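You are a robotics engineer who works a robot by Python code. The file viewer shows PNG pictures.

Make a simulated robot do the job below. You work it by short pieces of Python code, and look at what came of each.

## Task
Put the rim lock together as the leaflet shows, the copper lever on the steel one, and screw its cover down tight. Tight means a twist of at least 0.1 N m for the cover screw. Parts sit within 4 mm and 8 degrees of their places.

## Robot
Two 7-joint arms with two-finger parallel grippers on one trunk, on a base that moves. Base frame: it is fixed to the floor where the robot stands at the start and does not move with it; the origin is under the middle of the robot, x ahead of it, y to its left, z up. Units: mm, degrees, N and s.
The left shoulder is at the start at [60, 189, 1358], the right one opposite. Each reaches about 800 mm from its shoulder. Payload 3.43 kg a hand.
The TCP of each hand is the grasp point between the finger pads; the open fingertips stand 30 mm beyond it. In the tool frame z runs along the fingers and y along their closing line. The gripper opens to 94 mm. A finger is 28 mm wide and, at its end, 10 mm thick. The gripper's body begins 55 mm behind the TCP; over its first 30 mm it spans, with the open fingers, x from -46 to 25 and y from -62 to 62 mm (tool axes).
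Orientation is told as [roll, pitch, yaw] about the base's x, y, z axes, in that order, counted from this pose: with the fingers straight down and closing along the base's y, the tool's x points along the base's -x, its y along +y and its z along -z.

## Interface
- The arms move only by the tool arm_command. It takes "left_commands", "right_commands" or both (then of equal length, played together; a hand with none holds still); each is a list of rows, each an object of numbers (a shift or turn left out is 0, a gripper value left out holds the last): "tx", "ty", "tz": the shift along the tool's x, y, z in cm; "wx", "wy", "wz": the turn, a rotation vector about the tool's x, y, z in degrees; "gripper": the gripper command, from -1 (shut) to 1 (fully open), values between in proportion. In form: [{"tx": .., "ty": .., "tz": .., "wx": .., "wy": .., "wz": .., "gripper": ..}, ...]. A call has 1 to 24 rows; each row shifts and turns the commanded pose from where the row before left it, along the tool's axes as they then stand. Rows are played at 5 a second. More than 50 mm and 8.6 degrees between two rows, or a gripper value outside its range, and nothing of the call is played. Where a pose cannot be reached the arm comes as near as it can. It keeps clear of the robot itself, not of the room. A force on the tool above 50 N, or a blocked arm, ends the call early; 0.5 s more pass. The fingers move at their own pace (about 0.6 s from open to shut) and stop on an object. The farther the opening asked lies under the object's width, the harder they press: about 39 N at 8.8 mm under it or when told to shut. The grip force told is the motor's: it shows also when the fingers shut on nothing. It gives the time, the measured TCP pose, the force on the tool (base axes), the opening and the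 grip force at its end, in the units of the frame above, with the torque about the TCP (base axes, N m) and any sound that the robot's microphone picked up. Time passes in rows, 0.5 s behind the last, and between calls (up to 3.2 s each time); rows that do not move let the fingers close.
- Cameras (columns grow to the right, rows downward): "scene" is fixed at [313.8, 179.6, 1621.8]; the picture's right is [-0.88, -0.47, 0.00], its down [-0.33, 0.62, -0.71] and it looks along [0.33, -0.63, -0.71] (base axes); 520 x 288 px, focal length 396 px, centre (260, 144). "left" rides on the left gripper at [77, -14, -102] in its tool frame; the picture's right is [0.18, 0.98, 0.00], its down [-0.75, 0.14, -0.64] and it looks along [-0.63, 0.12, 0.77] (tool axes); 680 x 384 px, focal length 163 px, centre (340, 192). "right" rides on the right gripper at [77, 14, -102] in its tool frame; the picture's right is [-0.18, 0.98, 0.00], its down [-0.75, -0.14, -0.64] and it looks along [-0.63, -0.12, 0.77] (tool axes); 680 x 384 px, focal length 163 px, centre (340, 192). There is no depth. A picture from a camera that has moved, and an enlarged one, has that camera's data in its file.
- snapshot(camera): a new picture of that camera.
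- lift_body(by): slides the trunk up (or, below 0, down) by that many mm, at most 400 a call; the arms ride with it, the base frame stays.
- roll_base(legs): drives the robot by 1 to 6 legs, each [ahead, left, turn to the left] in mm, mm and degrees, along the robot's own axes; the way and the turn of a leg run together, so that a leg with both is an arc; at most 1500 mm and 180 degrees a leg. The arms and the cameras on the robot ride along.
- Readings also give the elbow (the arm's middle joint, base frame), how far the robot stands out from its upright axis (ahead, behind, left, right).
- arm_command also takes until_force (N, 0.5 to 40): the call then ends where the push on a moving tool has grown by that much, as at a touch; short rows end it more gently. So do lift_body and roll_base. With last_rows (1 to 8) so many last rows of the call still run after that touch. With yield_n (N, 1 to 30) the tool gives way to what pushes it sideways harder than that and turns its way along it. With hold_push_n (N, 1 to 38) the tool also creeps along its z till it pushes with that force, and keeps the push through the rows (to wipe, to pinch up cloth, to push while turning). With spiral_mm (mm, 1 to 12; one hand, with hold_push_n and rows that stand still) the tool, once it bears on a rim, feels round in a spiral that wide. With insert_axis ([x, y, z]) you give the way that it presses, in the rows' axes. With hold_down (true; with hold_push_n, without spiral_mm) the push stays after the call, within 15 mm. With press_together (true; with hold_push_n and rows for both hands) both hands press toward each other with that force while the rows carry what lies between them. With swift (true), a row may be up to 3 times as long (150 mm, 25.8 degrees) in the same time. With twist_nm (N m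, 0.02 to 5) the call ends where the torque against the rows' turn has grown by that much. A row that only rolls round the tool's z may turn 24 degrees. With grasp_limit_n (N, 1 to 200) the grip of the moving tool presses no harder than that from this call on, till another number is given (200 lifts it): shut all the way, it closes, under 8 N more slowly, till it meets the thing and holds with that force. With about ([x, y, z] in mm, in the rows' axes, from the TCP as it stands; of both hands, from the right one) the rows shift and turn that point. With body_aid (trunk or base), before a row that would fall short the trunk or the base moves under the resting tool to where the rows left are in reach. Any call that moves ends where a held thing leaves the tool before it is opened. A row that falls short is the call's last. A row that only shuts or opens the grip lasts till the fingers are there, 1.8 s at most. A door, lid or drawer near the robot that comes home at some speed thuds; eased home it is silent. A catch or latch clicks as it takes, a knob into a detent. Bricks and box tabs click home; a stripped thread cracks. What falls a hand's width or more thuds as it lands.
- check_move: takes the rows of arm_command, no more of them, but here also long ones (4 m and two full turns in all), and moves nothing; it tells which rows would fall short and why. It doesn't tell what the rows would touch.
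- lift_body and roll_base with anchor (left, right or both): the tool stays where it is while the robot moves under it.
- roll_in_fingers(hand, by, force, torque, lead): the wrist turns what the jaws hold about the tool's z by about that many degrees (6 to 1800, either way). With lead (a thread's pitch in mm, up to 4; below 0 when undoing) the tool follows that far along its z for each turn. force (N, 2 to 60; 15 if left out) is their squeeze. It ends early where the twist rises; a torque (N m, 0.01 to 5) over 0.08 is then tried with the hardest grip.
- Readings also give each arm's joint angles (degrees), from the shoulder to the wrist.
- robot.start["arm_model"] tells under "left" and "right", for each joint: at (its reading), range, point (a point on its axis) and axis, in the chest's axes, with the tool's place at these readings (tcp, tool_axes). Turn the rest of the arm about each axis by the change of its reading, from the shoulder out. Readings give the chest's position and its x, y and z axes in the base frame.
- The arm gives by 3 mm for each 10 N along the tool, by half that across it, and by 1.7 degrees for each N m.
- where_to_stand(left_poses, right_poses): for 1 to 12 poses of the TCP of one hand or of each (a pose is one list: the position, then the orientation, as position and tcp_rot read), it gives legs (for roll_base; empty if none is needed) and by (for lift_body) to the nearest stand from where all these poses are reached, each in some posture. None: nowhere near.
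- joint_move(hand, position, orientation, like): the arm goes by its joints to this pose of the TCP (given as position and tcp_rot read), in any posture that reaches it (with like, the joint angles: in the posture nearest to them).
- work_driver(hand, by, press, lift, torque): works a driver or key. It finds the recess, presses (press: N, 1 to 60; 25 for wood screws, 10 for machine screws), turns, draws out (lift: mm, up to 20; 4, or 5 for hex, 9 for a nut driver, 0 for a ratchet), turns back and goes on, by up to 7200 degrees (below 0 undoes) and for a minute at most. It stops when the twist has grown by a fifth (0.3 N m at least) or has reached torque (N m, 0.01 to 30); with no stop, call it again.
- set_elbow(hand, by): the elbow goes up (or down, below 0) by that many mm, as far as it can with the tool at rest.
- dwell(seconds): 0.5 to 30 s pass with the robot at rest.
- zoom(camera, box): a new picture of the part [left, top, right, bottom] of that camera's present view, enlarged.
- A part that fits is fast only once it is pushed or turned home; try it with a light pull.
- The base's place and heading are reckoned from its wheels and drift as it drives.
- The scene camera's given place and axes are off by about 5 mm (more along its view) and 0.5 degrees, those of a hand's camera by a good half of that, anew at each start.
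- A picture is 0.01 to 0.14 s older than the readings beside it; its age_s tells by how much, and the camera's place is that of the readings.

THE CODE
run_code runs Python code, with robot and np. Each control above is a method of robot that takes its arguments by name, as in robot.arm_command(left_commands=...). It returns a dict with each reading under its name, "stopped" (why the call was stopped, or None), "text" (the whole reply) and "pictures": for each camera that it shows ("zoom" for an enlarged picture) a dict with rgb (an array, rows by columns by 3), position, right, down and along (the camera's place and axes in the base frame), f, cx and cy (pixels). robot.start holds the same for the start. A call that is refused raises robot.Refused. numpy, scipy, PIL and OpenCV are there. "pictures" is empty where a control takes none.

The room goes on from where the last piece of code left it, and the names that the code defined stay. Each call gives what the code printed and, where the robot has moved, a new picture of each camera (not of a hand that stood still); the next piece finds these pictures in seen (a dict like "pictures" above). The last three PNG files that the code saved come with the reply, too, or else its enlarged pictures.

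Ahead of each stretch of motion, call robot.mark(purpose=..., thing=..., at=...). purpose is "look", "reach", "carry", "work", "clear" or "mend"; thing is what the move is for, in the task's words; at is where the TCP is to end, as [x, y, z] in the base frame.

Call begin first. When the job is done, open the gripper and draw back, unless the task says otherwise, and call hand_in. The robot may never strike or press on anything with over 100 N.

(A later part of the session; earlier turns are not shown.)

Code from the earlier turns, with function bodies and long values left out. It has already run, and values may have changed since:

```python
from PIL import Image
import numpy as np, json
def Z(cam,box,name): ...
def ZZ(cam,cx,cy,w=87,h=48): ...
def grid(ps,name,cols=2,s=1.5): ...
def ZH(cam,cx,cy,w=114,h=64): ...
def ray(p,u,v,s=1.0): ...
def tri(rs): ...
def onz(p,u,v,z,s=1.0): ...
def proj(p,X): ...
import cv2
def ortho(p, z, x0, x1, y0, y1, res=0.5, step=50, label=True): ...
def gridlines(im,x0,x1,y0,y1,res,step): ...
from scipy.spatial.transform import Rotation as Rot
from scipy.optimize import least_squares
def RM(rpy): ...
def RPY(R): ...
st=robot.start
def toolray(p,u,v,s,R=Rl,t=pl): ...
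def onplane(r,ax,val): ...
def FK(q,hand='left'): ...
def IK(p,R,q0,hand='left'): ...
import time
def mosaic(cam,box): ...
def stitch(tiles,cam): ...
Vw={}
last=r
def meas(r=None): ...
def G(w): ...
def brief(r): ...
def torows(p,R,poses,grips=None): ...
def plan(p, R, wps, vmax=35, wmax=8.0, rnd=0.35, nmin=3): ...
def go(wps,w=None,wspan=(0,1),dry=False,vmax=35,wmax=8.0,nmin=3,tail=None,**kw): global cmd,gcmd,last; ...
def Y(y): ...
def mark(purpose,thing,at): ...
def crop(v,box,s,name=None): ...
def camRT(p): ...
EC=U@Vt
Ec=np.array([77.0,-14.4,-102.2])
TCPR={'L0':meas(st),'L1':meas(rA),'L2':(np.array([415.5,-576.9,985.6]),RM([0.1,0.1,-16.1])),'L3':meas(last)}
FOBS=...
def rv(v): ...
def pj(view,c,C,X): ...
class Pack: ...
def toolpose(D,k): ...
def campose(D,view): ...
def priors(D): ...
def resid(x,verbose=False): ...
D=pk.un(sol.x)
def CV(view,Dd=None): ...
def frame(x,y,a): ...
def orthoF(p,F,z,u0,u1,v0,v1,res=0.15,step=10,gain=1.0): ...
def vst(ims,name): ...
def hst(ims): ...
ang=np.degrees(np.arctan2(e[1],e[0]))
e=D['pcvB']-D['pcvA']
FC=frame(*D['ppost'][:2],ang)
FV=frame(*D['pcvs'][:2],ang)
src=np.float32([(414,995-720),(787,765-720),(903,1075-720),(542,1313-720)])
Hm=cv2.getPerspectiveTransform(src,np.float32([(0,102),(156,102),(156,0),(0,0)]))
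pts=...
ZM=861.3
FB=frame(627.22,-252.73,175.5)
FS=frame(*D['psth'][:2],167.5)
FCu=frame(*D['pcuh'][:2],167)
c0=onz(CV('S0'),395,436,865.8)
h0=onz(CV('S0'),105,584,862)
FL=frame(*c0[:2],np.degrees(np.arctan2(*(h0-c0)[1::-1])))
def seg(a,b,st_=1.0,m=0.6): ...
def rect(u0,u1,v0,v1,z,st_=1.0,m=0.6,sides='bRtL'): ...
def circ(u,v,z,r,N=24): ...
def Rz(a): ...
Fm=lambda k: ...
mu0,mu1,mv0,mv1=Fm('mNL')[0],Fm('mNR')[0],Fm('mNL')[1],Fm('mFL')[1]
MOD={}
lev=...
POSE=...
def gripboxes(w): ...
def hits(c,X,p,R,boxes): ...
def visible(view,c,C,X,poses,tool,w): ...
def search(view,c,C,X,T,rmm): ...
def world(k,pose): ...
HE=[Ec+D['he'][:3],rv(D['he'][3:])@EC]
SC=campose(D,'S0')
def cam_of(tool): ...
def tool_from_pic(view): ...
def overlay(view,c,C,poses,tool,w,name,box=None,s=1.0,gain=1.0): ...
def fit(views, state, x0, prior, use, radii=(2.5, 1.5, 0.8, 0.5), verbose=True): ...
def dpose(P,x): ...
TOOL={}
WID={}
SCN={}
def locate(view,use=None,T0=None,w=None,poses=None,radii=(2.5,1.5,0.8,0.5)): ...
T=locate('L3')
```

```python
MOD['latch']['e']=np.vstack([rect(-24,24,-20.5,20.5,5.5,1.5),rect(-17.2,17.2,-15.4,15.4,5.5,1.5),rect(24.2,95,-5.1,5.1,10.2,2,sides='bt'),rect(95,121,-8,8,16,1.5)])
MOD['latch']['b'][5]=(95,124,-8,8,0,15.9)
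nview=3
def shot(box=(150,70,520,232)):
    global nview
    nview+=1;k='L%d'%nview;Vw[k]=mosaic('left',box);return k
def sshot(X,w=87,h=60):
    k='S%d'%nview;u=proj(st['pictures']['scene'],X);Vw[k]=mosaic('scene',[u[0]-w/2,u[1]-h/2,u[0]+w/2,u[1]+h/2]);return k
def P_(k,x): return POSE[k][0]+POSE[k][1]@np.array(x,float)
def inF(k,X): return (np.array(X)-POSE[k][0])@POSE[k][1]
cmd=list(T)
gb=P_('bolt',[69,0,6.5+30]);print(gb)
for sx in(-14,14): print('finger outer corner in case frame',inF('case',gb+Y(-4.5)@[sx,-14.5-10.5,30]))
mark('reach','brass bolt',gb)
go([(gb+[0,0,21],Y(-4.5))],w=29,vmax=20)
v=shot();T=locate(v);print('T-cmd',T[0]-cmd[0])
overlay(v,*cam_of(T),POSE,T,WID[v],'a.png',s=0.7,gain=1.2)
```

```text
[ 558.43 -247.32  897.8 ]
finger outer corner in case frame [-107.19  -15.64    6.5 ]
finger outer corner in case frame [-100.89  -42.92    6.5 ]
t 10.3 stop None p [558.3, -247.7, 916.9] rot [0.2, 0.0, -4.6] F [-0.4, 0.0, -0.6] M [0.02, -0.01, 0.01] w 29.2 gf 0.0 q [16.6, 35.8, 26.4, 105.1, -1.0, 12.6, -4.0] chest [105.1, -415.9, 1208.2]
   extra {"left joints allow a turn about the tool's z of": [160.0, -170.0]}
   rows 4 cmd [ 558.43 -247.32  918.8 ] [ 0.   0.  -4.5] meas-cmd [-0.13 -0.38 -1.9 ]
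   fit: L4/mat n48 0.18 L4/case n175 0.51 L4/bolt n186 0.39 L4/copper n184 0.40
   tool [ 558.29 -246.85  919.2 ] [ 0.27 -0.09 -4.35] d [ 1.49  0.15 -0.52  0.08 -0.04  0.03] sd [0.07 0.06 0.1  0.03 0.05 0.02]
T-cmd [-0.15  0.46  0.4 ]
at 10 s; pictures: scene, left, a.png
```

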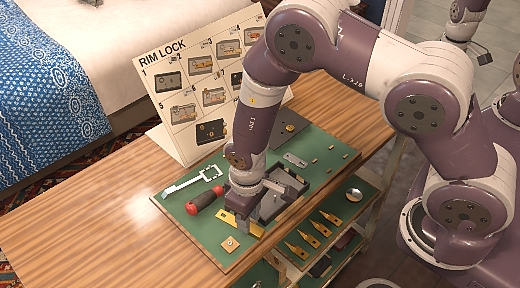

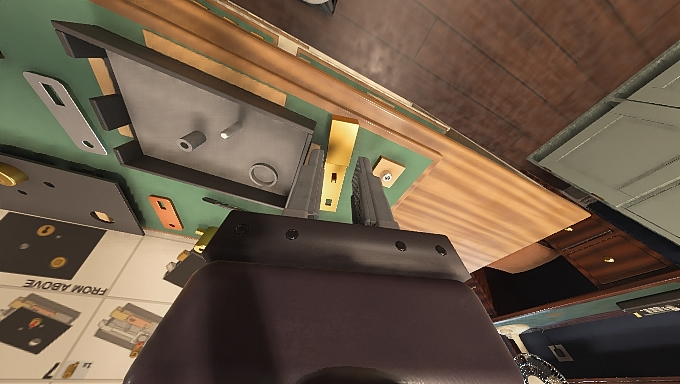

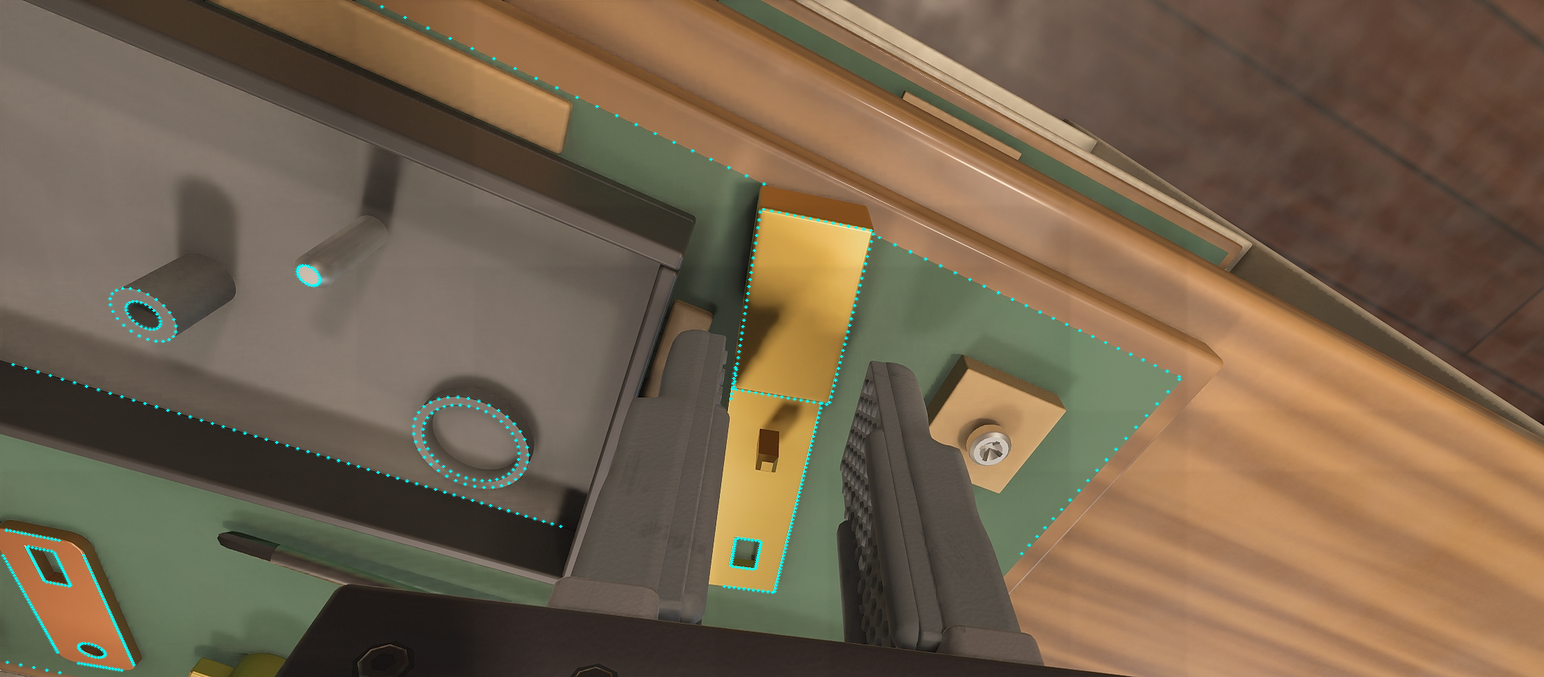

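```python
def grip(w,**kw):
    global last
    last=robot.arm_command(left_commands=[{'gripper':G(w)}],**kw);brief(last);return last
r=go([(gb,Y(-4.5))],vmax=12,until_force=6)
if not r['stopped']: grip(0)
v=shot()
def locate2(view,part,sv=None,use=None,sig=(1,1,1,1,1,1.5),P0=None,radii=(2.5,1.5,0.8,0.5),T0=None,tsig=(.8,.8,.8,.15,.15,.15)):
    # hand pose and one part's pose together; P0: part pose in tool frame if held
    w=last['left_width'];T0=T0 or tool_from_pic(view)
    def state(x):
        T=dpose(T0,x[:6]);ps=dict(POSE)
        base=POSE[part] if P0 is None else (T[0]+T[1]@P0[0],T[1]@P0[1])
        ps[part]=(base[0]+base[1]@x[6:9],base[1]@rv(x[9:12]))
        o={view:(*cam_of(T),ps,T,w)}
        if sv: o[sv]=(*SC,ps,T,w)
        return o
    x,s=fit([view]+([sv] if sv else []),state,np.zeros(12),lambda x:x/np.r_[tsig,sig],{view:use or list(POSE),sv:[part]},radii)
    _,_,ps,T,_=state(x)[view];POSE[part]=ps[part];TOOL[view]=T;WID[view]=w;SCN[view]=dict(POSE)
    if sv: TOOL[sv]=T;WID[sv]=w;SCN[sv]=dict(POSE)
    H=(T[1].T@(ps[part][0]-T[0]),T[1].T@ps[part][1])
    print('   tool',T[0],RPY(T[1]),'T-cmd',T[0]-cmd[0],'T-pic',x[:6],'sd',s[:3]);print('   part d',x[6:],'sd',s[6:])
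    print('   part in tool',H[0],'| in case',inF('case',ps[part][0]),Rot.from_matrix(POSE['case'][1].T@ps[part][1]).as_euler('xyz',degrees=True))
    return T,H
def show(view,X,half=(350,220),s=1.5,gain=1.2):
    T=TOOL[view];c,C=cam_of(T) if Vw[view]['cam']=='left' else SC
    u=pj(view,c,C,X);box=(int(u[0]-half[0]),int(u[1]-half[1]),int(u[0]+half[0]),int(u[1]+half[1]))
    return overlay(view,c,C,SCN[view],T,WID[view],None,box,s,gain)
sv=sshot(P_('bolt',[50,0,10]))
T,H=locate2(v,'bolt',sv)
vst([show(v,P_('bolt',[60,0,10]),(400,320),1.3),show(sv,P_('bolt',[50,0,10]),(200,130),2.6)],'a.png')
```

```text
t 11.5 stop None p [559.7, -247.6, 897.6] rot [0.2, 0.0, -4.5] F [0.5, -0.1, -0.4] M [-0.02, 0.0, 0.0] w 29.2 gf 0.1 q [16.5, 39.0, 27.4, 103.0, -1.3, 10.5, -3.6] chest [105.3, -415.9, 1208.2]
   extra {"left joints allow a turn about the tool's z of": [160.0, -170.0]}
   rows 4 cmd [ 558.43 -247.32  897.8 ] [ 0.   0.  -4.5] meas-cmd [ 1.27 -0.28 -0.2 ]
t 12.1 stop None p [558.6, -246.7, 895.7] rot [0.2, 0.0, -4.5] F [0.6, 0.0, 1.6] M [-0.01, 0.09, 0.0] w 23.4 gf 39.5 q [16.5, 39.1, 27.4, 103.0, -1.3, 10.4, -3.6] chest [105.0, -416.0, 1208.3]
   extra {'left_mean force': [-0.45, -0.45, 0.93], 'right_mean force': [-0.05, 0.08, -0.11], "left joints allow a turn about the tool's z of": [160.0, -170.0]}
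   fit: L5/mat n64 0.15 L5/case n182 0.35 L5/bolt n98 0.31 L5/copper n29 0.10 S5/bolt n115 0.17
   tool [ 558.16 -247.7   897.57] [ 0.1  -0.06 -4.37] T-cmd [-0.27 -0.38 -0.23] T-pic [ 0.26 -0.55 -0.71 -0.32 -0.05 -0.  ] sd [0.07 0.09 0.08]
   part d [ 0.05  0.2  -0.57  0.17  0.21  0.07] sd [0.11 0.08 0.17 0.51 0.12 0.09]
   part in tool [-69.15  -0.02  36.91] | in case [-143.71   32.32   -0.57] [  0.17   0.21 -76.93]
at 12 s; pictures: scene, left, a.png
```

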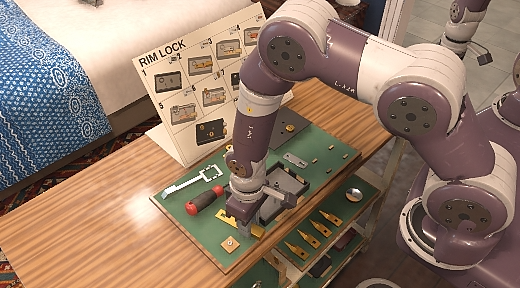

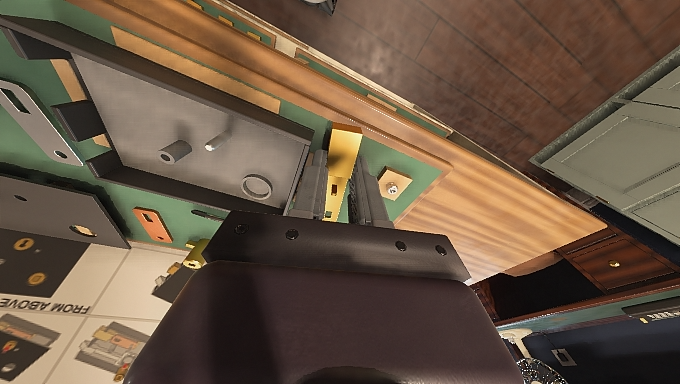

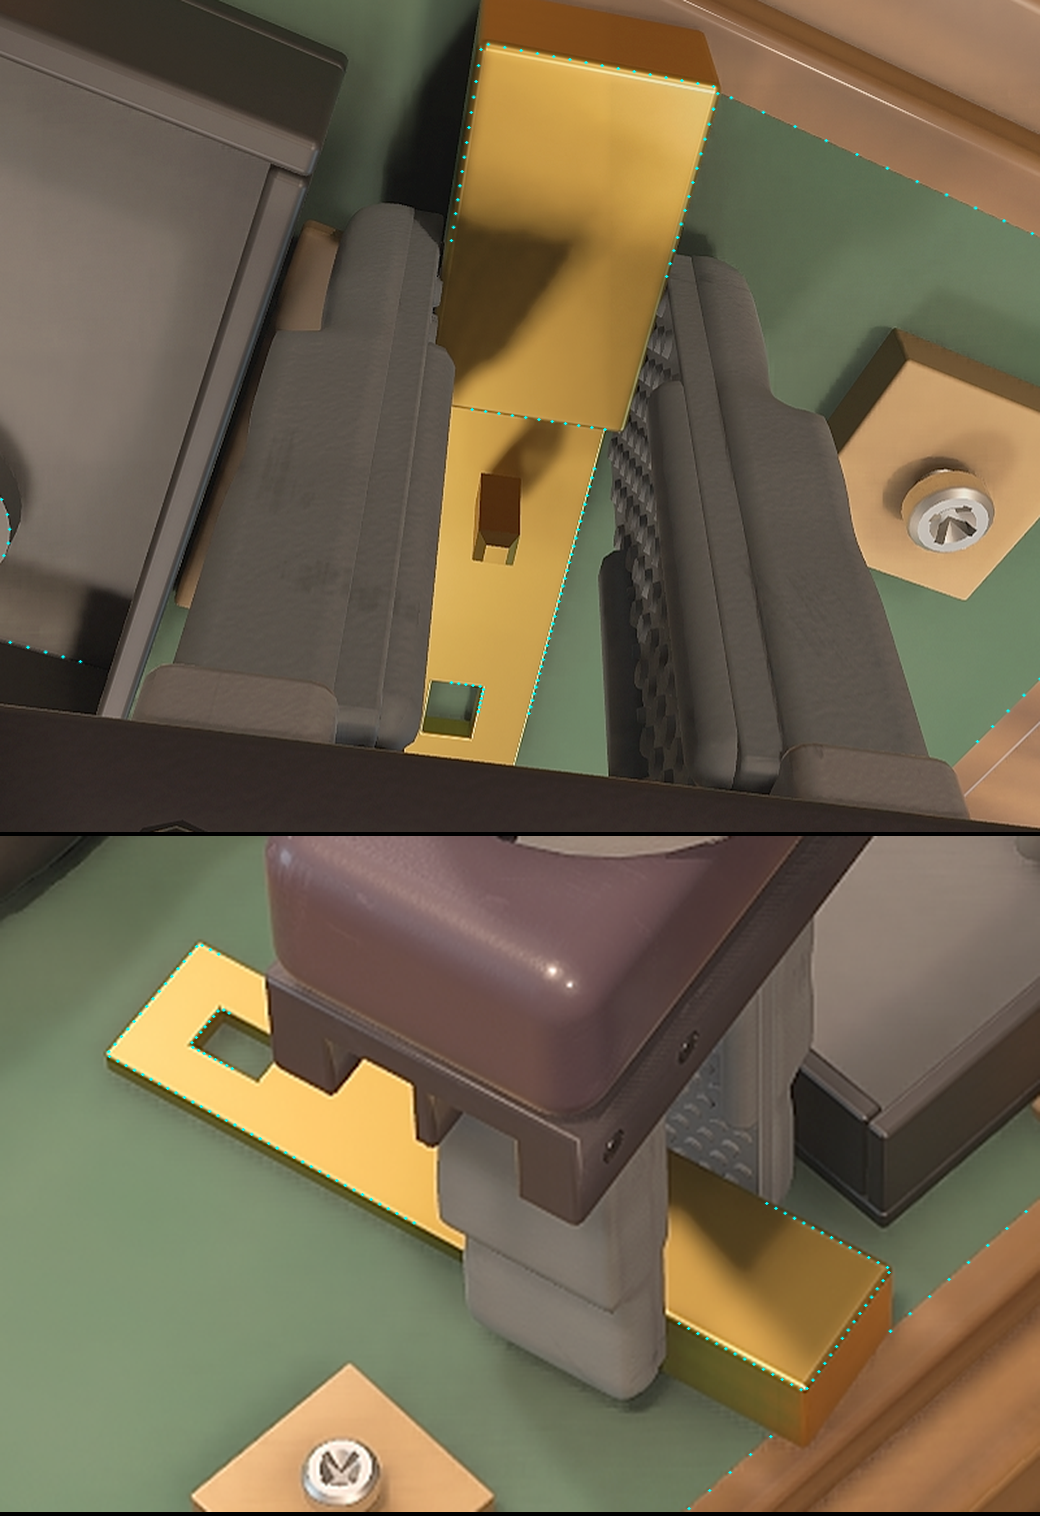

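```python
def target(H,uvz,yaw=0,level=False):
    # tool pose that puts the held part's origin at uvz in the case frame
    Rp=POSE['case'][1]@Rz(yaw);R=Rp@H[1].T
    if level: R=Y(RPY(R)[2])
    return P_('case',uvz)-R@H[0],R
tp,tR=target(H,[-34,-26.45,4.5],level=True);print(tp,RPY(tR))
mark('carry','brass bolt',tp)
go([(cmd[0]+[0,0,46],cmd[1],22),(tp+[0,0,41],tR),(tp+[0,0,29.5],tR,10)])
v=shot((130,50,560,232));sv=sshot(P_('case',[-20,-26,30]))
T,H=locate2(v,'bolt',sv,P0=H)
vst([show(v,P_('bolt',[60,0,10]),(600,360),1.1),show(sv,P_('bolt',[30,0,10]),(220,130),3)],'a.png')
```

```text
[ 517.37 -405.85  902.71] [ 0.    0.   72.56]
t 16.3 stop None p [517.7, -406.2, 933.2] rot [0.1, -0.2, 72.6] F [0.5, 0.2, -1.2] M [-0.01, -0.02, 0.0] w 23.4 gf 39.1 q [-11.1, 32.5, 27.1, 106.2, -0.3, 14.2, 100.1] chest [105.9, -415.7, 1207.3]
   extra {"left joints allow a turn about the tool's z of": [270.0, -70.0]}
   rows 16 cmd [ 517.37 -405.85  932.21] [ 0.    0.   72.56] meas-cmd [ 0.33 -0.35  0.99]
   fit: L6/mat n61 0.30 L6/case n73 0.59 L6/bolt n97 0.58 L6/steel n136 1.11 L6/copper n145 0.89 L6/latch n120 0.48 L6/cover n24 1.45 S6/bolt n156 0.10
   tool [ 517.42 -406.07  932.98] [ 0.07 -0.03 72.73] T-cmd [ 0.06 -0.22  0.77] T-pic [ 0.07  0.1  -0.66 -0.21  0.04  0.13] sd [0.07 0.09 0.13]
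   part d [-0.32  0.37 -0.3   0.64 -0.35 -0.27] sd [0.13 0.07 0.18 0.42 0.17 0.09]
   part in tool [-69.47  -0.4   37.22] | in case [-34.15 -26.2   34.5 ] [ 0.85 -0.18 -0.11]
at 16 s; pictures: scene, left, a.png
```

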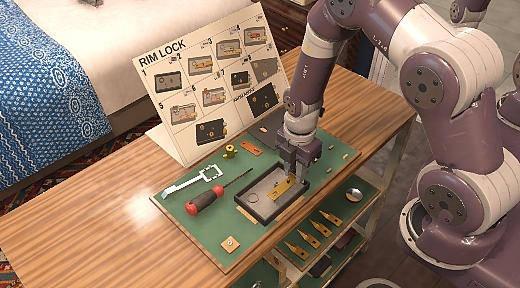

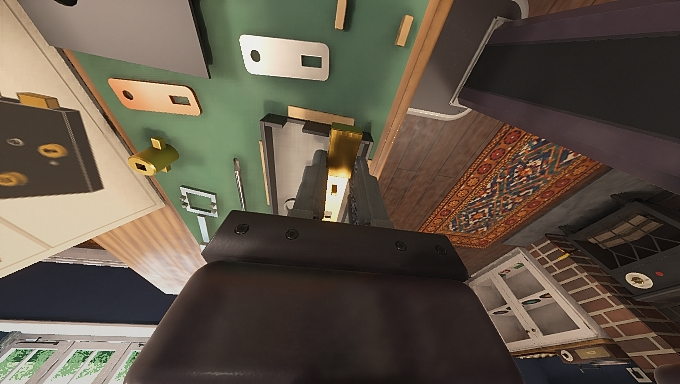

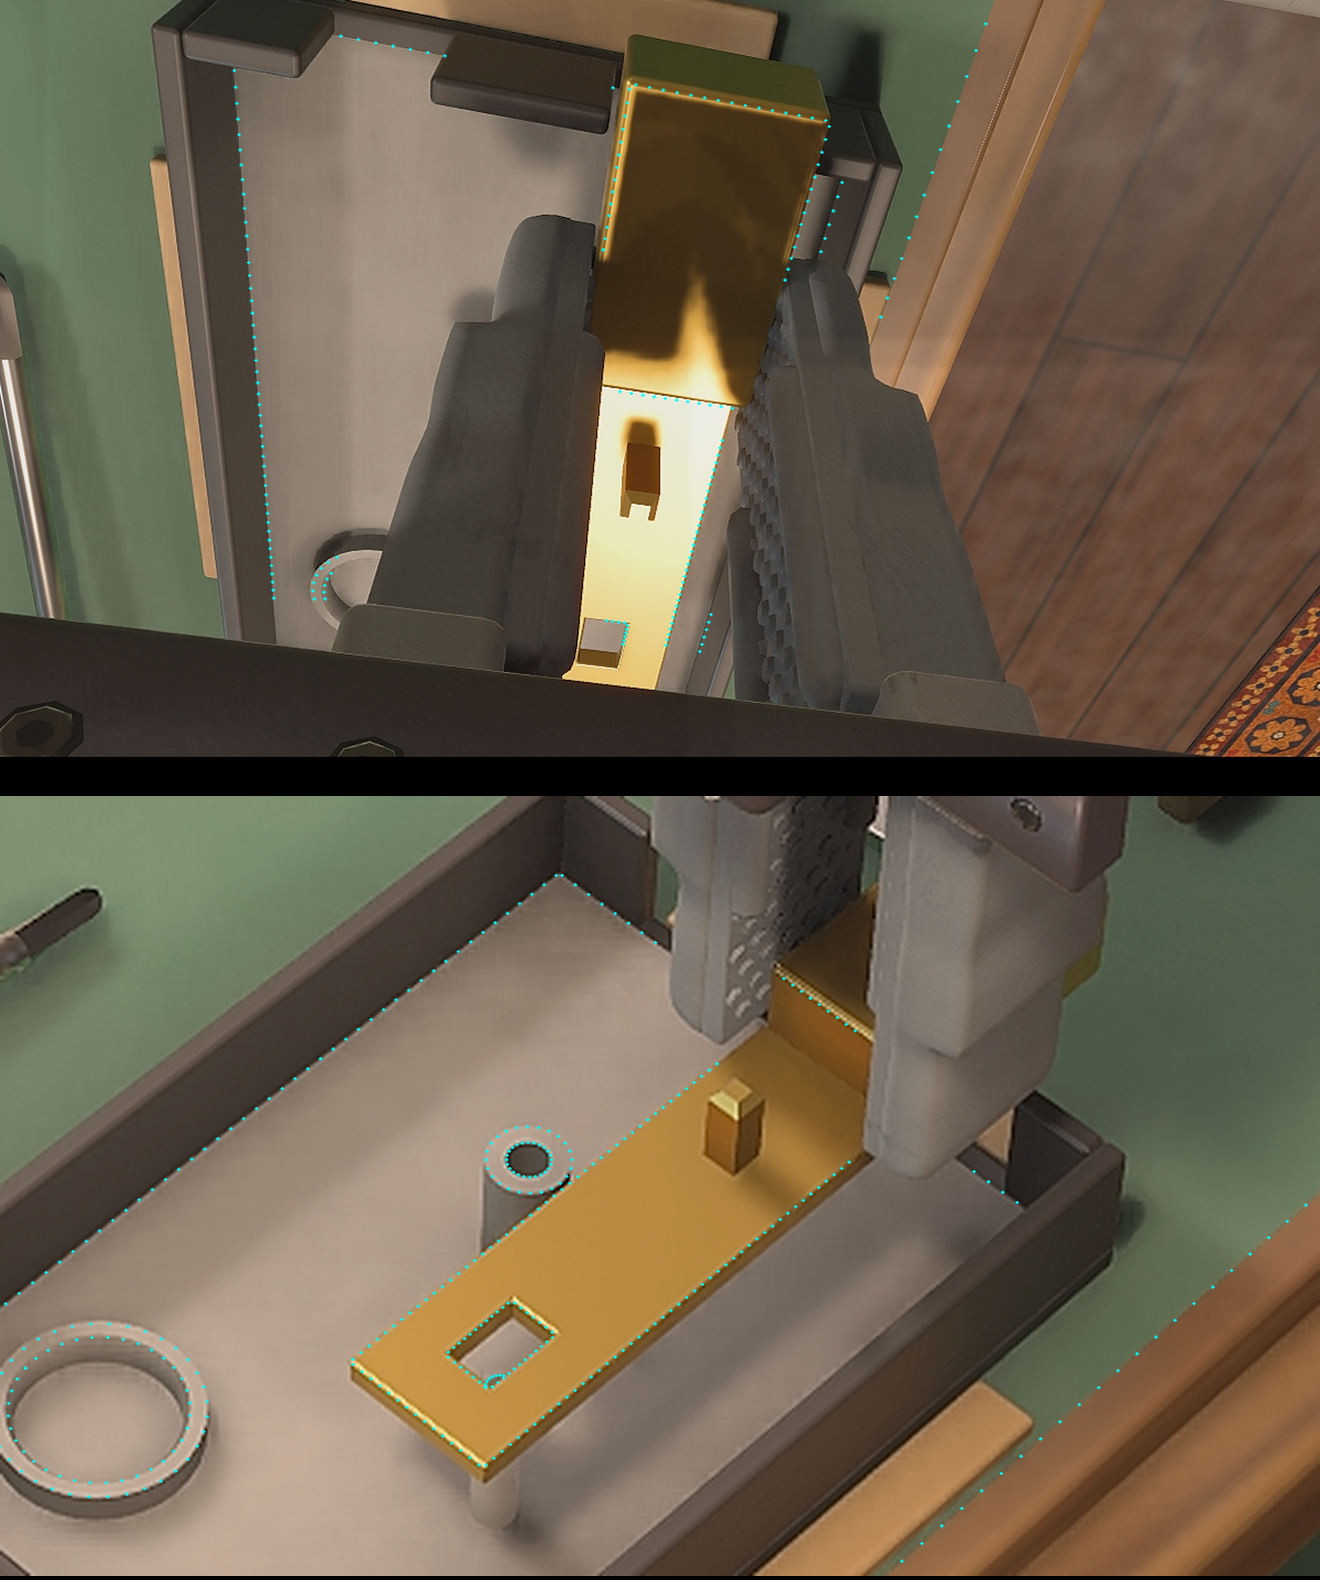

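```python
dv=POSE['case'][1]@np.array([0.1,-0.15,0])
r=go([(cmd[0]+dv+[0,0,-5],cmd[1],5),(cmd[0]+dv+[0,0,-30.3],cmd[1],4.5)],until_force=4)
v=shot((130,50,560,232));sv=sshot(P_('case',[-20,-26,10]))
T,H=locate2(v,'bolt',sv,P0=H)
vst([show(v,P_('bolt',[60,0,10]),(500,360),1.1),show(sv,P_('bolt',[30,0,10]),(220,130),2.5)],'a.png')
```

```text
t 18.4 stop None p [517.9, -406.4, 902.1] rot [0.1, -0.2, 72.6] F [-0.4, -0.1, -1.3] M [0.01, -0.01, 0.03] w 23.4 gf 39.6 q [-11.0, 37.4, 28.7, 103.2, -0.3, 10.8, 100.0] chest [105.9, -415.7, 1207.4]
   extra {"left joints allow a turn about the tool's z of": [270.0, -70.0]}
   rows 9 cmd [ 517.19 -405.9   901.91] [ 0.    0.   72.56] meas-cmd [ 0.71 -0.5   0.19]
   fit: L7/mat n39 0.20 L7/case n28 2.97 L7/bolt n95 0.60 L7/steel n125 1.33 L7/copper n62 1.46 L7/latch n21 1.87 L7/cover n15 0.88 S7/bolt n140 0.11
   tool [ 518.25 -405.76  901.37] [ 0.62  0.48 72.93] T-cmd [ 1.05  0.15 -0.55] T-pic [ 2.    0.82  1.13 -0.4   0.5   0.24] sd [0.09 0.09 0.15]
   part d [ 0.6   0.19  1.23 -0.29  0.66  0.04] sd [0.15 0.08 0.24 0.44 0.23 0.1 ]
   part in tool [-68.88  -0.56  35.98] | in case [-33.78 -25.93   3.51] [ 0.02 -0.02  0.14]
at 18 s; pictures: scene, left, a.png
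```

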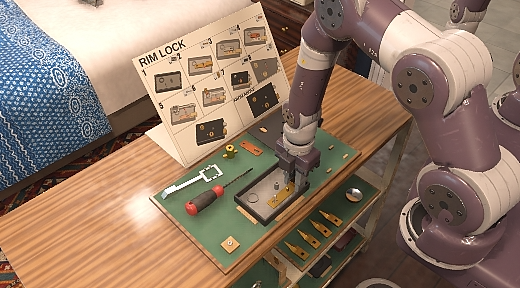

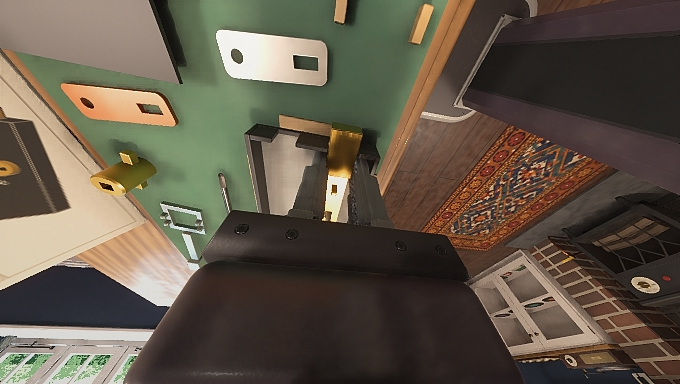

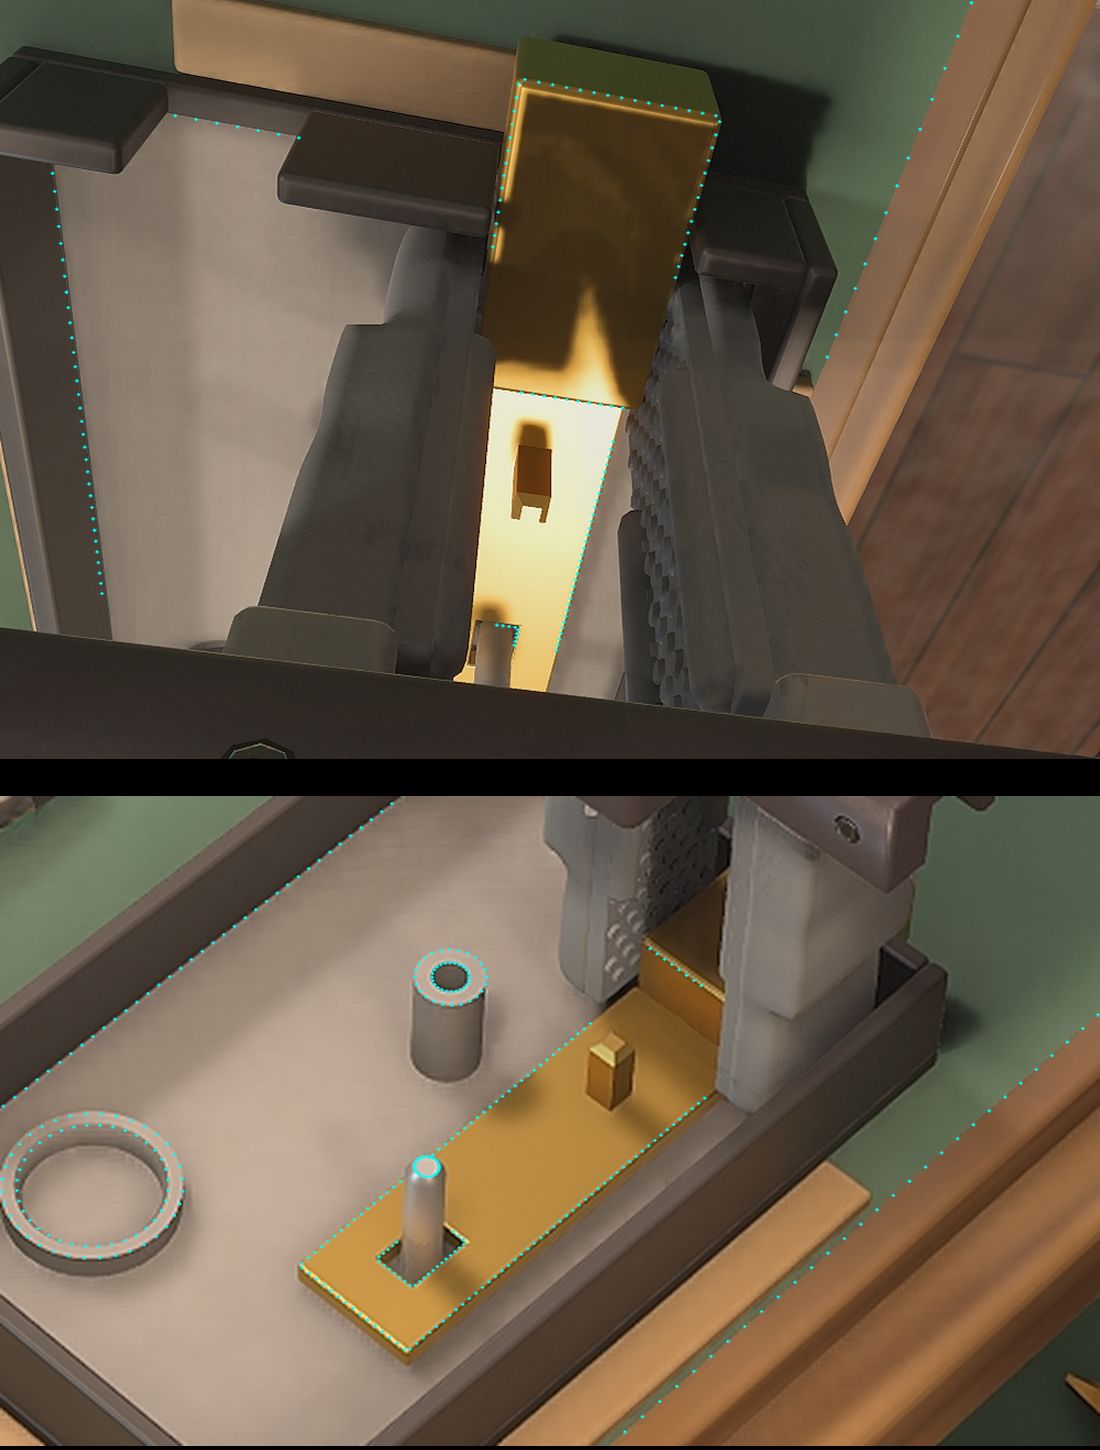

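```python
Vw['L7']=mosaic('left',(20,0,470,260))
TCPR.update(L4=(np.array([558.3,-247.7,916.9]),RM([0.2,0,-4.6])),L5=(np.array([559.15,-247.15,896.65]),RM([0.2,0,-4.5])),L6=(np.array([517.7,-406.2,933.2]),RM([0.1,-0.2,72.6])),L7=meas())
for k in('L1','L2'): TOOL[k]=toolpose(D,k);WID[k]=94;SCN[k]=dict(SCN['L3'])
TOOL['L7']=(TOOL['L6'][0]+dv+[0,0,-30.3],TOOL['L6'][1])
SCN['S0']=dict(SCN['L3'])
MOD['c_post']=dict(e=np.vstack([circ(0,0,24.2,3.0),circ(0,0,24.2,5.75)]),b=[])
MOD['c_pin']=dict(e=circ(-34,-26.45,30.15,1.95),b=[])
MOD['c_ring']=dict(e=np.vstack([circ(-62,19.3,9.3,12.05,36),circ(-62,19.3,9.3,14.35,36)]),b=[])
for sde in 'bRtL':
    MOD['c_f'+sde]=dict(e=rect(-94.6,53.9,-52.8,43.6,4.5,2.5,sides=sde),b=[])
    MOD['m_'+sde]=dict(e=rect(mu0,mu1,mv0,mv1,0,4,sides=sde),b=[])
subs=[k for k in MOD if k[:2] in('c_','m_')];parts=['bolt','steel','copper','latch','cover']
LV=['L1','L2','L3','L4','L5','L6','L7']
d={k:np.zeros(6) for k in LV+['he','sc']};d.update({k:np.zeros(4) for k in parts+subs});d['fg']=D['fg'].copy();d['zf']=np.zeros(1);d['zm']=np.zeros(1)
pk2=Pack(d)
def gstate(x):
    E=pk2.un(x);he=(HE[0]+E['he'][:3],rv(E['he'][3:])@HE[1]);ps={'case':POSE['case']}
    for k in parts+subs:
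        b=SCN['L3'][k] if k in parts else POSE['case'];e=E[k].copy()
        if k.startswith('c_f'): e[2]=E['zf'][0]
        if k.startswith('m_'): e[2]=E['zm'][0]
        ps[k]=(b[0]+b[1]@e[:3],b[1]@Rz(e[3]))
    o={'S0':(*dpose(SC,E['sc']),ps,None,0)}
    for k in LV:
        T=dpose(TOOL[k],E[k]);q=ps
        if k in('L5','L6','L7'): q=dict(ps);q['bolt']=SCN[k]['bolt']
        o[k]=(T[0]+T[1]@he[0],T[1]@he[1],q,T,WID[k])
    return o
PIC={k:tool_from_pic(k) for k in LV}
def rvec(R): return np.degrees(Rot.from_matrix(R).as_rotvec())
def gprior(x):
    E=pk2.un(x);out=[(HE[0]+E['he'][:3]-Ec)/3,E['he'][3:]/0.4,E['sc']/[8,8,8,.5,.5,.5],(E['fg']-[14,0.5,30])/[.5,.7,.5],E['zf'],E['zm']/3]
    he=(HE[0]+E['he'][:3],rv(E['he'][3:])@HE[1])
    for k in LV:
        T=dpose(TOOL[k],E[k]);out+=[(T[0]-TCPR[k][0])/0.8,rvec(T[1]@TCPR[k][1].T)/0.08,(T[0]-PIC[k][0])/0.8,rvec(T[1]@PIC[k][1].T)/0.17]
    for k in parts+subs: out.append(E[k]/[2,2,2,0.7])
    for vv,k,sx,sy,w,a,b in FOBS:
        X=np.array([sx*E['fg'][0],sy*(w/2+E['fg'][1]),E['fg'][2]])
        if vv[0]=='L': out.append((pj(vv,*he,X)-[a,b])/1.5)
        else: T=dpose(TOOL[k],E[k]);out.append((pj(vv,*dpose(SC,E['sc']),T[0]+T[1]@X)-[a,b])/1.5)
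    return np.concatenate(out)
use={k:subs+parts for k in LV+['S0']}
for k in('L5','L6','L7'): use[k]=subs+parts[1:]
t0=time.time()
x,s=fit(LV+['S0'],gstate,pk2.x,gprior,use,(2,1.2,0.7,0.5));print(time.time()-t0)
E=pk2.un(x);Es=pk2.un(s)
for k in E: print(k,E[k],Es[k])
gs=gstate(x)
for k in LV: print(k,gs[k][3][0],RPY(gs[k][3][1]),gs[k][3][0]-TCPR[k][0])
overlay('L7',*gs['L7'],'a.png',s=0.7,gain=1.2);
```

```text
fit: L1/c_post n35 0.13 L1/c_pin n24 0.10 L1/c_ring n72 0.29 L1/m_b n108 0.07 L1/c_fR n13 0.09 L1/m_R n65 0.12 L1/c_ft n40 0.05 L1/m_t n18 0.15 L1/c_fL n30 0.17 L1/m_L n62 0.09 L1/bolt n235 0.26 L1/steel n190 0.29 L1/copper n112 0.46 L1/latch n35 0.36 L1/cover n238 0.24 L2/c_post n36 0.12 L2/c_pin n24 0.10 L2/c_ring n68 0.33 L2/m_b n106 0.07 L2/c_fR n10 0.10 L2/m_R n41 0.12 L2/c_ft n32 0.16 L2/c_fL n29 0.07 L2/m_L n50 0.08 L2/bolt n185 0.23 L2/latch n22 0.33 L3/c_post n40 0.23 L3/c_pin n24 0.36 L3/c_ring n63 0.77 L3/m_b n32 0.09 L3/c_fR n21 0.19 L3/c_ft n50 0.08 L3/m_t n15 0.10 L3/c_fL n6 1.82 L3/m_L n11 0.40 L3/bolt n239 0.55 L3/steel n89 0.40 L3/copper n190 0.41 L3/cover n101 0.08 L4/c_post n38 0.23 L4/c_pin n24 0.48 L4/c_ring n69 0.86 L4/m_b n43 0.29 L4/c_ft n53 0.33 L4/m_t n5 0.12 L4/c_fL n12 3.04 L4/m_L n18 0.09 L4/bolt n188 0.45 L4/copper n184 0.36 L5/c_post n39 0.27 L5/c_pin n24 0.35 L5/c_ring n70 0.96 L5/m_b n44 0.15 L5/c_ft n49 0.12 L5/c_fL n34 1.61 L5/m_L n19 0.05 L5/copper n30 0.21 L6/c_ring n11 0.97 L6/c_fb n12 0.07 L6/m_b n27 0.16 L6/c_fR n7 0.45 L6/c_ft n47 0.14 L6/m_t n34 0.13 L6/steel n136 0.55 L6/copper n147 0.43 L6/latch n122 0.24 L6/cover n22 0.53 L7/m_b n29 0.23 L7/c_fR n7 0.57 L7/c_ft n32 0.14 L7/m_t n50 0.16 L7/steel n190 0.69 L7/copper n190 0.56 L7/latch n120 0.26 L7/cover n38 0.41 S0/c_post n41 0.07 S0/c_pin n23 0.15 S0/c_ring n72 0.33 S0/m_b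 n113 0.09 S0/c_fR n34 0.12 S0/m_R n40 0.08 S0/c_ft n55 0.10 S0/m_t n77 0.15 S0/m_L n66 0.07 S0/bolt n240 0.17 S0/steel n190 0.35 S0/copper n190 0.34 S0/latch n278 0.41 S0/cover n252 0.18
31.08088731765747
L1 [ 0.39  0.26 -0.8   0.    0.01 -0.01] [0.32 0.29 0.28 0.03 0.04 0.03]
L2 [-0.05  0.6  -0.24  0.    0.02 -0.07] [0.31 0.27 0.27 0.04 0.04 0.03]
L3 [-0.11 -0.65 -0.42  0.04 -0.03 -0.06] [0.26 0.23 0.23 0.04 0.04 0.03]
L4 [-0.01 -0.58 -0.33 -0.01  0.05 -0.09] [0.27 0.23 0.23 0.04 0.05 0.03]
L5 [-0.17 -0.17  0.35  0.09  0.05 -0.12] [0.27 0.24 0.23 0.04 0.06 0.04]
L6 [-0.29 -0.07 -0.03  0.16  0.01 -0.1 ] [0.24 0.27 0.24 0.05 0.04 0.03]
L7 [ 0.22  0.09 -0.61  0.12  0.01 -0.12] [0.24 0.26 0.24 0.04 0.04 0.03]
he [-0.36  0.11  0.17  0.04  0.06 -0.02] [0.22 0.15 0.44 0.03 0.04 0.07]
sc [ 0.04 -2.73  0.37  0.14 -0.   -0.  ] [0.91 0.56 0.89 0.04 0.04 0.07]
bolt [ 0.08  0.74 -0.37 -0.12] [0.3  0.25 0.43 0.07]
steel [ 0.39 -0.39 -0.42  0.32] [0.26 0.24 0.43 0.09]
copper [ 0.94  0.01 -0.1   0.16] [0.26 0.31 0.43 0.09]
latch [-0.03  0.43 -0.18 -0.27] [0.31 0.29 0.44 0.08]
cover [ 0.2  -0.51 -0.23 -0.07] [0.3  0.31 0.44 0.08]
c_post [ 0.12 -0.08  0.01 -0.  ] [0.23 0.25 0.43 0.7 ]
c_pin [ 0.19 -0.01 -0.01  0.01] [0.39 0.47 0.44 0.68]
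c_ring [ 0.42 -0.04  0.09 -0.01] [0.32 0.74 0.43 0.65]
c_fb [ 0.    0.18 -0.   -0.22] [2.   0.27 2.   0.14]
m_b [-0.01 -0.16  0.   -0.07] [2.   0.24 2.   0.06]
c_fR [ 0.05 -0.   -0.    0.  ] [0.23 2.   2.   0.15]
m_R [-0.36  0.   -0.   -0.06] [0.25 2.   2.   0.07]
c_ft [-0.01 -0.23 -0.   -0.16] [2.   0.24 2.   0.08]
m_t [-0.   -0.97  0.   -0.13] [2.   0.29 2.   0.08]
c_fL [0.81 0.01 0.   0.29] [0.25 2.   2.   0.16]
m_L [ 0.3  -0.   -0.   -0.06] [0.26 2.   2.   0.08]
fg [13.94  0.79 29.85] [0.1  0.13 0.41]
zf [-0.09] [0.43]
zm [0.36] [0.43]
L1 [ 414.93 -576.97 1134.45] [  0.08   0.12 -16.12] [ 0.13 -0.17 -0.75]
L2 [ 415.34 -576.36  985.55] [  0.09   0.11 -16.11] [-0.16  0.54 -0.05]
L3 [ 554.23 -251.15  949.46] [-0.05  0.01 -1.99] [-0.57 -1.35 -0.74]
L4 [ 558.27 -247.43  918.88] [ 0.26 -0.04 -4.44] [-0.03  0.27  1.98]
L5 [ 557.99 -247.87  897.93] [ 0.19 -0.   -4.49] [-1.16 -0.72  1.28]
L6 [ 517.13 -406.14  932.95] [ 0.12 -0.17 72.63] [-0.57  0.06 -0.25]
L7 [ 517.47 -406.03  902.08] [ 0.12 -0.14 72.61] [-0.43  0.37 -0.02]
at 18 s; pictures: a.png
```

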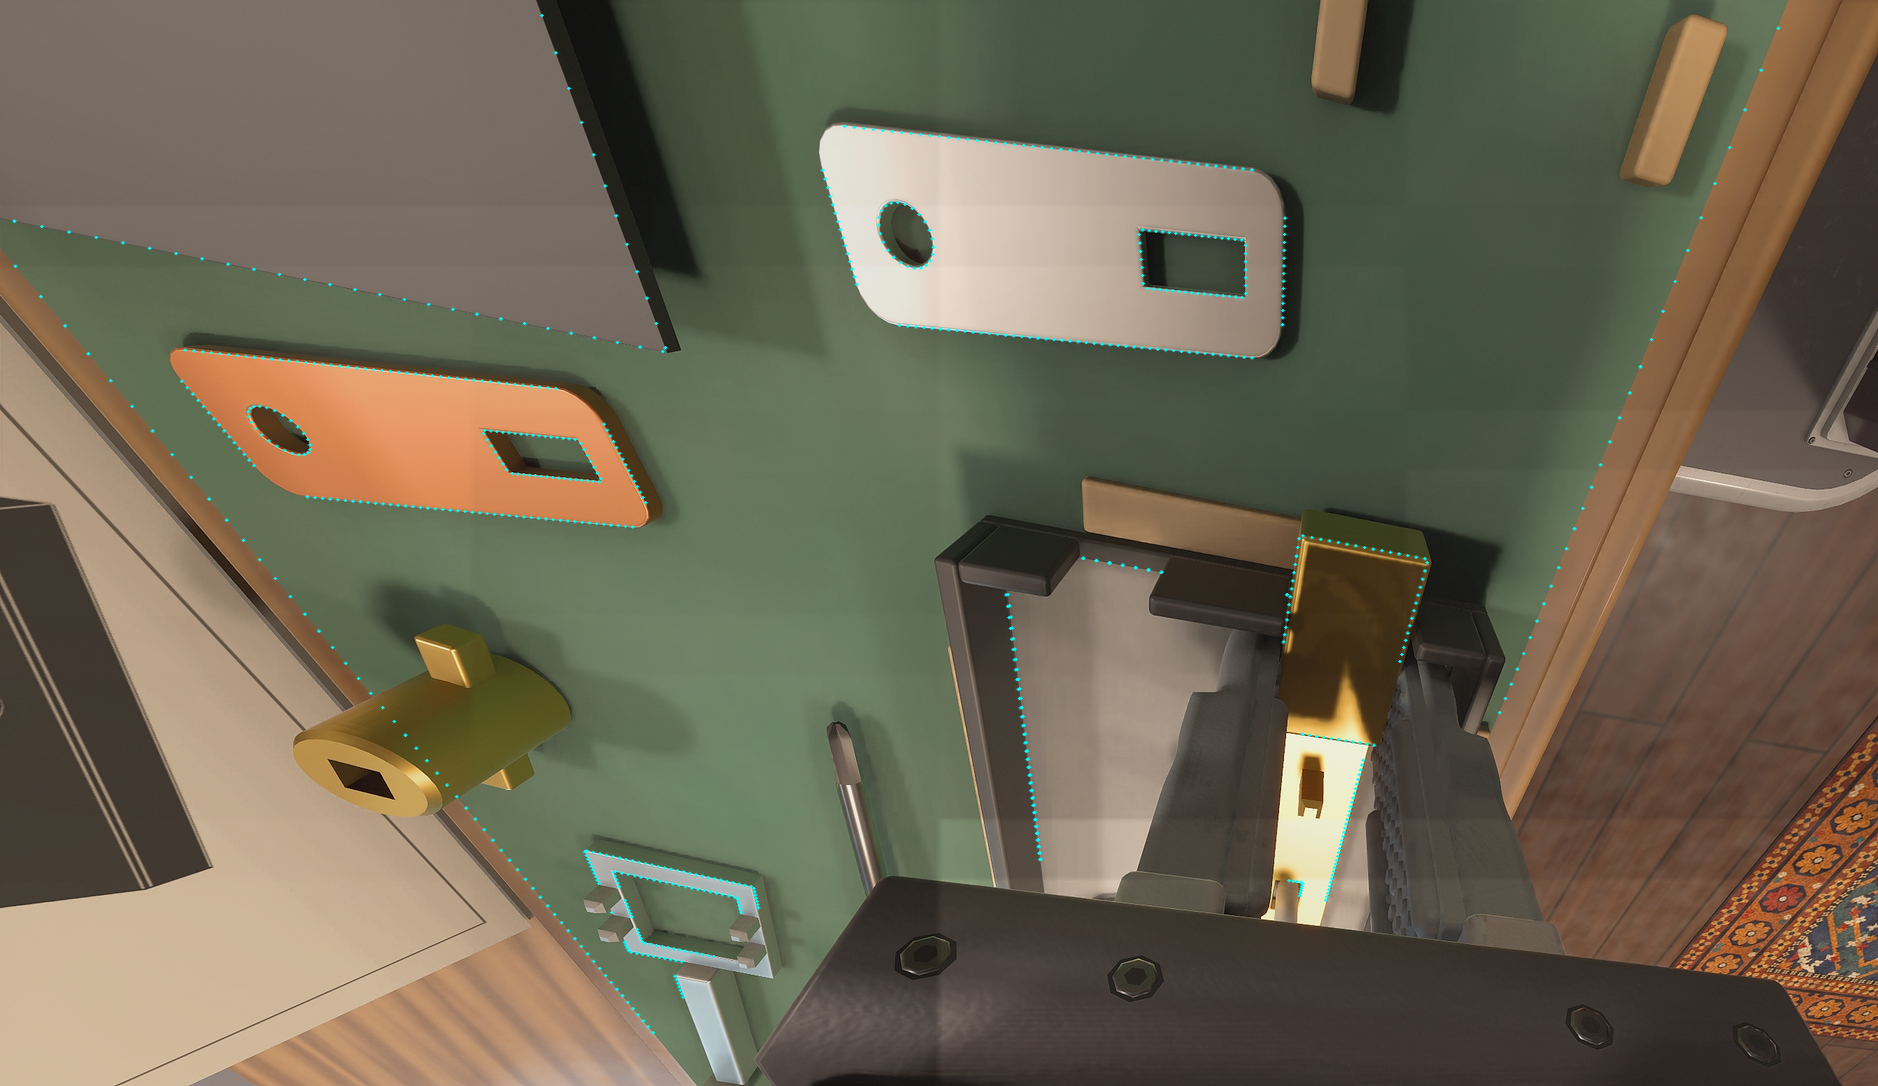

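```python
HE=[HE[0]+E['he'][:3],rv(E['he'][3:])@HE[1]];SC=gs['S0'][:2];ps=gs['S0'][2]
def merged(keys,base):
    out=[]
    for k in keys:
        X,Tn=world(k,ps[k]);out.append(np.c_[(X-base[0])@base[1],Tn@base[1]])
    return np.vstack(out)
newcase=(POSE['case'][0]+POSE['case'][1]@[0.18,-0.08,0],POSE['case'][1]@Rz(-0.06))
MOD['case']['e']=merged([k for k in subs if k[0]=='c' and k!='c_fL'],newcase);MOD['mat']['e']=merged([k for k in subs if k[0]=='m'],POSE['mat']);POSE['case']=newcase
for k in parts[1:]: POSE[k]=ps[k]
for k in LV: TOOL[k]=gs[k][3]
ZMAT=861.66;ZFL=865.7
mark('carry','brass bolt',cmd[0]+[0,0,-0.6])
r=go([(cmd[0]+[0,0,-0.6],cmd[1])],nmin=1,tail=[{'gripper':G(27.4)}])
gs_=P_('steel',[11.5,0,0]);gs_[2]=ZMAT+30.6;ys=np.degrees(np.arctan2(POSE['steel'][1][1,0],POSE['steel'][1][0,0]))-180;print(gs_,ys)
mark('reach','steel lever',gs_)
go([(cmd[0]+[0,0,30],cmd[1],14),(gs_+[0,0,36],Y(ys)),(gs_+[0,0,9],Y(ys),14)],w=33,wspan=(0.4,1))
POSE['bolt']=(P_('case',[-34,-26.45,3.7]),POSE['case'][1])
v=shot((170,60,620,260));sv=sshot(P_('case',[20,-10,10]),100,70)
T,_=locate2(v,'bolt',sv,T0=tuple(cmd))
vst([show(v,gs_+[0,50,-30],(800,400),0.85),show(sv,P_('bolt',[45,0,10]),(220,130),2.5)],'a.png')
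print(inF('steel',T[0]))
```

```text
t 19.7 stop None p [517.2, -407.2, 901.2] rot [0.1, -0.3, 72.6] F [-0.7, -0.2, 0.6] M [0.0, -0.03, 0.01] w 27.6 gf 0.1 q [-11.1, 37.4, 28.8, 103.2, -0.5, 10.8, 100.2] chest [105.8, -415.8, 1207.3]
   extra {"left joints allow a turn about the tool's z of": [270.0, -70.0]}
   rows 4 cmd [ 517.19 -405.9   901.31] [ 0.    0.   72.56] meas-cmd [ 0.01 -1.3  -0.11]
[ 561.44 -488.86  892.26] -11.284079352512322
t 23.5 stop None p [562.8, -487.3, 900.5] rot [0.2, -0.2, -11.2] F [0.7, 0.3, -0.1] M [0.0, 0.0, 0.01] w 33.2 gf 0.1 q [-18.3, 47.4, 21.7, 86.9, -0.4, 23.8, 23.7] chest [106.0, -416.1, 1207.3]
   extra {"left joints allow a turn about the tool's z of": [190.0, -150.0]}
   rows 17 cmd [ 561.44 -488.86  901.26] [  0.     0.   -11.28] meas-cmd [ 1.36  1.56 -0.76]
   fit: L8/mat n48 0.21 L8/case n199 1.47 L8/bolt n220 0.47 L8/cover n65 0.19 S8/bolt n224 0.33
   tool [ 562.02 -488.02  901.06] [  0.1   -0.11 -11.22] T-cmd [ 0.58  0.84 -0.2 ] T-pic [ 0.58  0.84 -0.2   0.08 -0.13  0.07] sd [0.06 0.1  0.05]
   part d [-0.05  0.02 -0.23  0.1  -0.19 -0.63] sd [0.08 0.06 0.1  0.32 0.1  0.06]
   part in tool [ 52.37 140.49  36.45] | in case [-34.05 -26.43   3.47] [ 0.1  -0.19 -0.63]
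[11.1  -0.94 40.18]
at 23 s; pictures: scene, left, a.png
```

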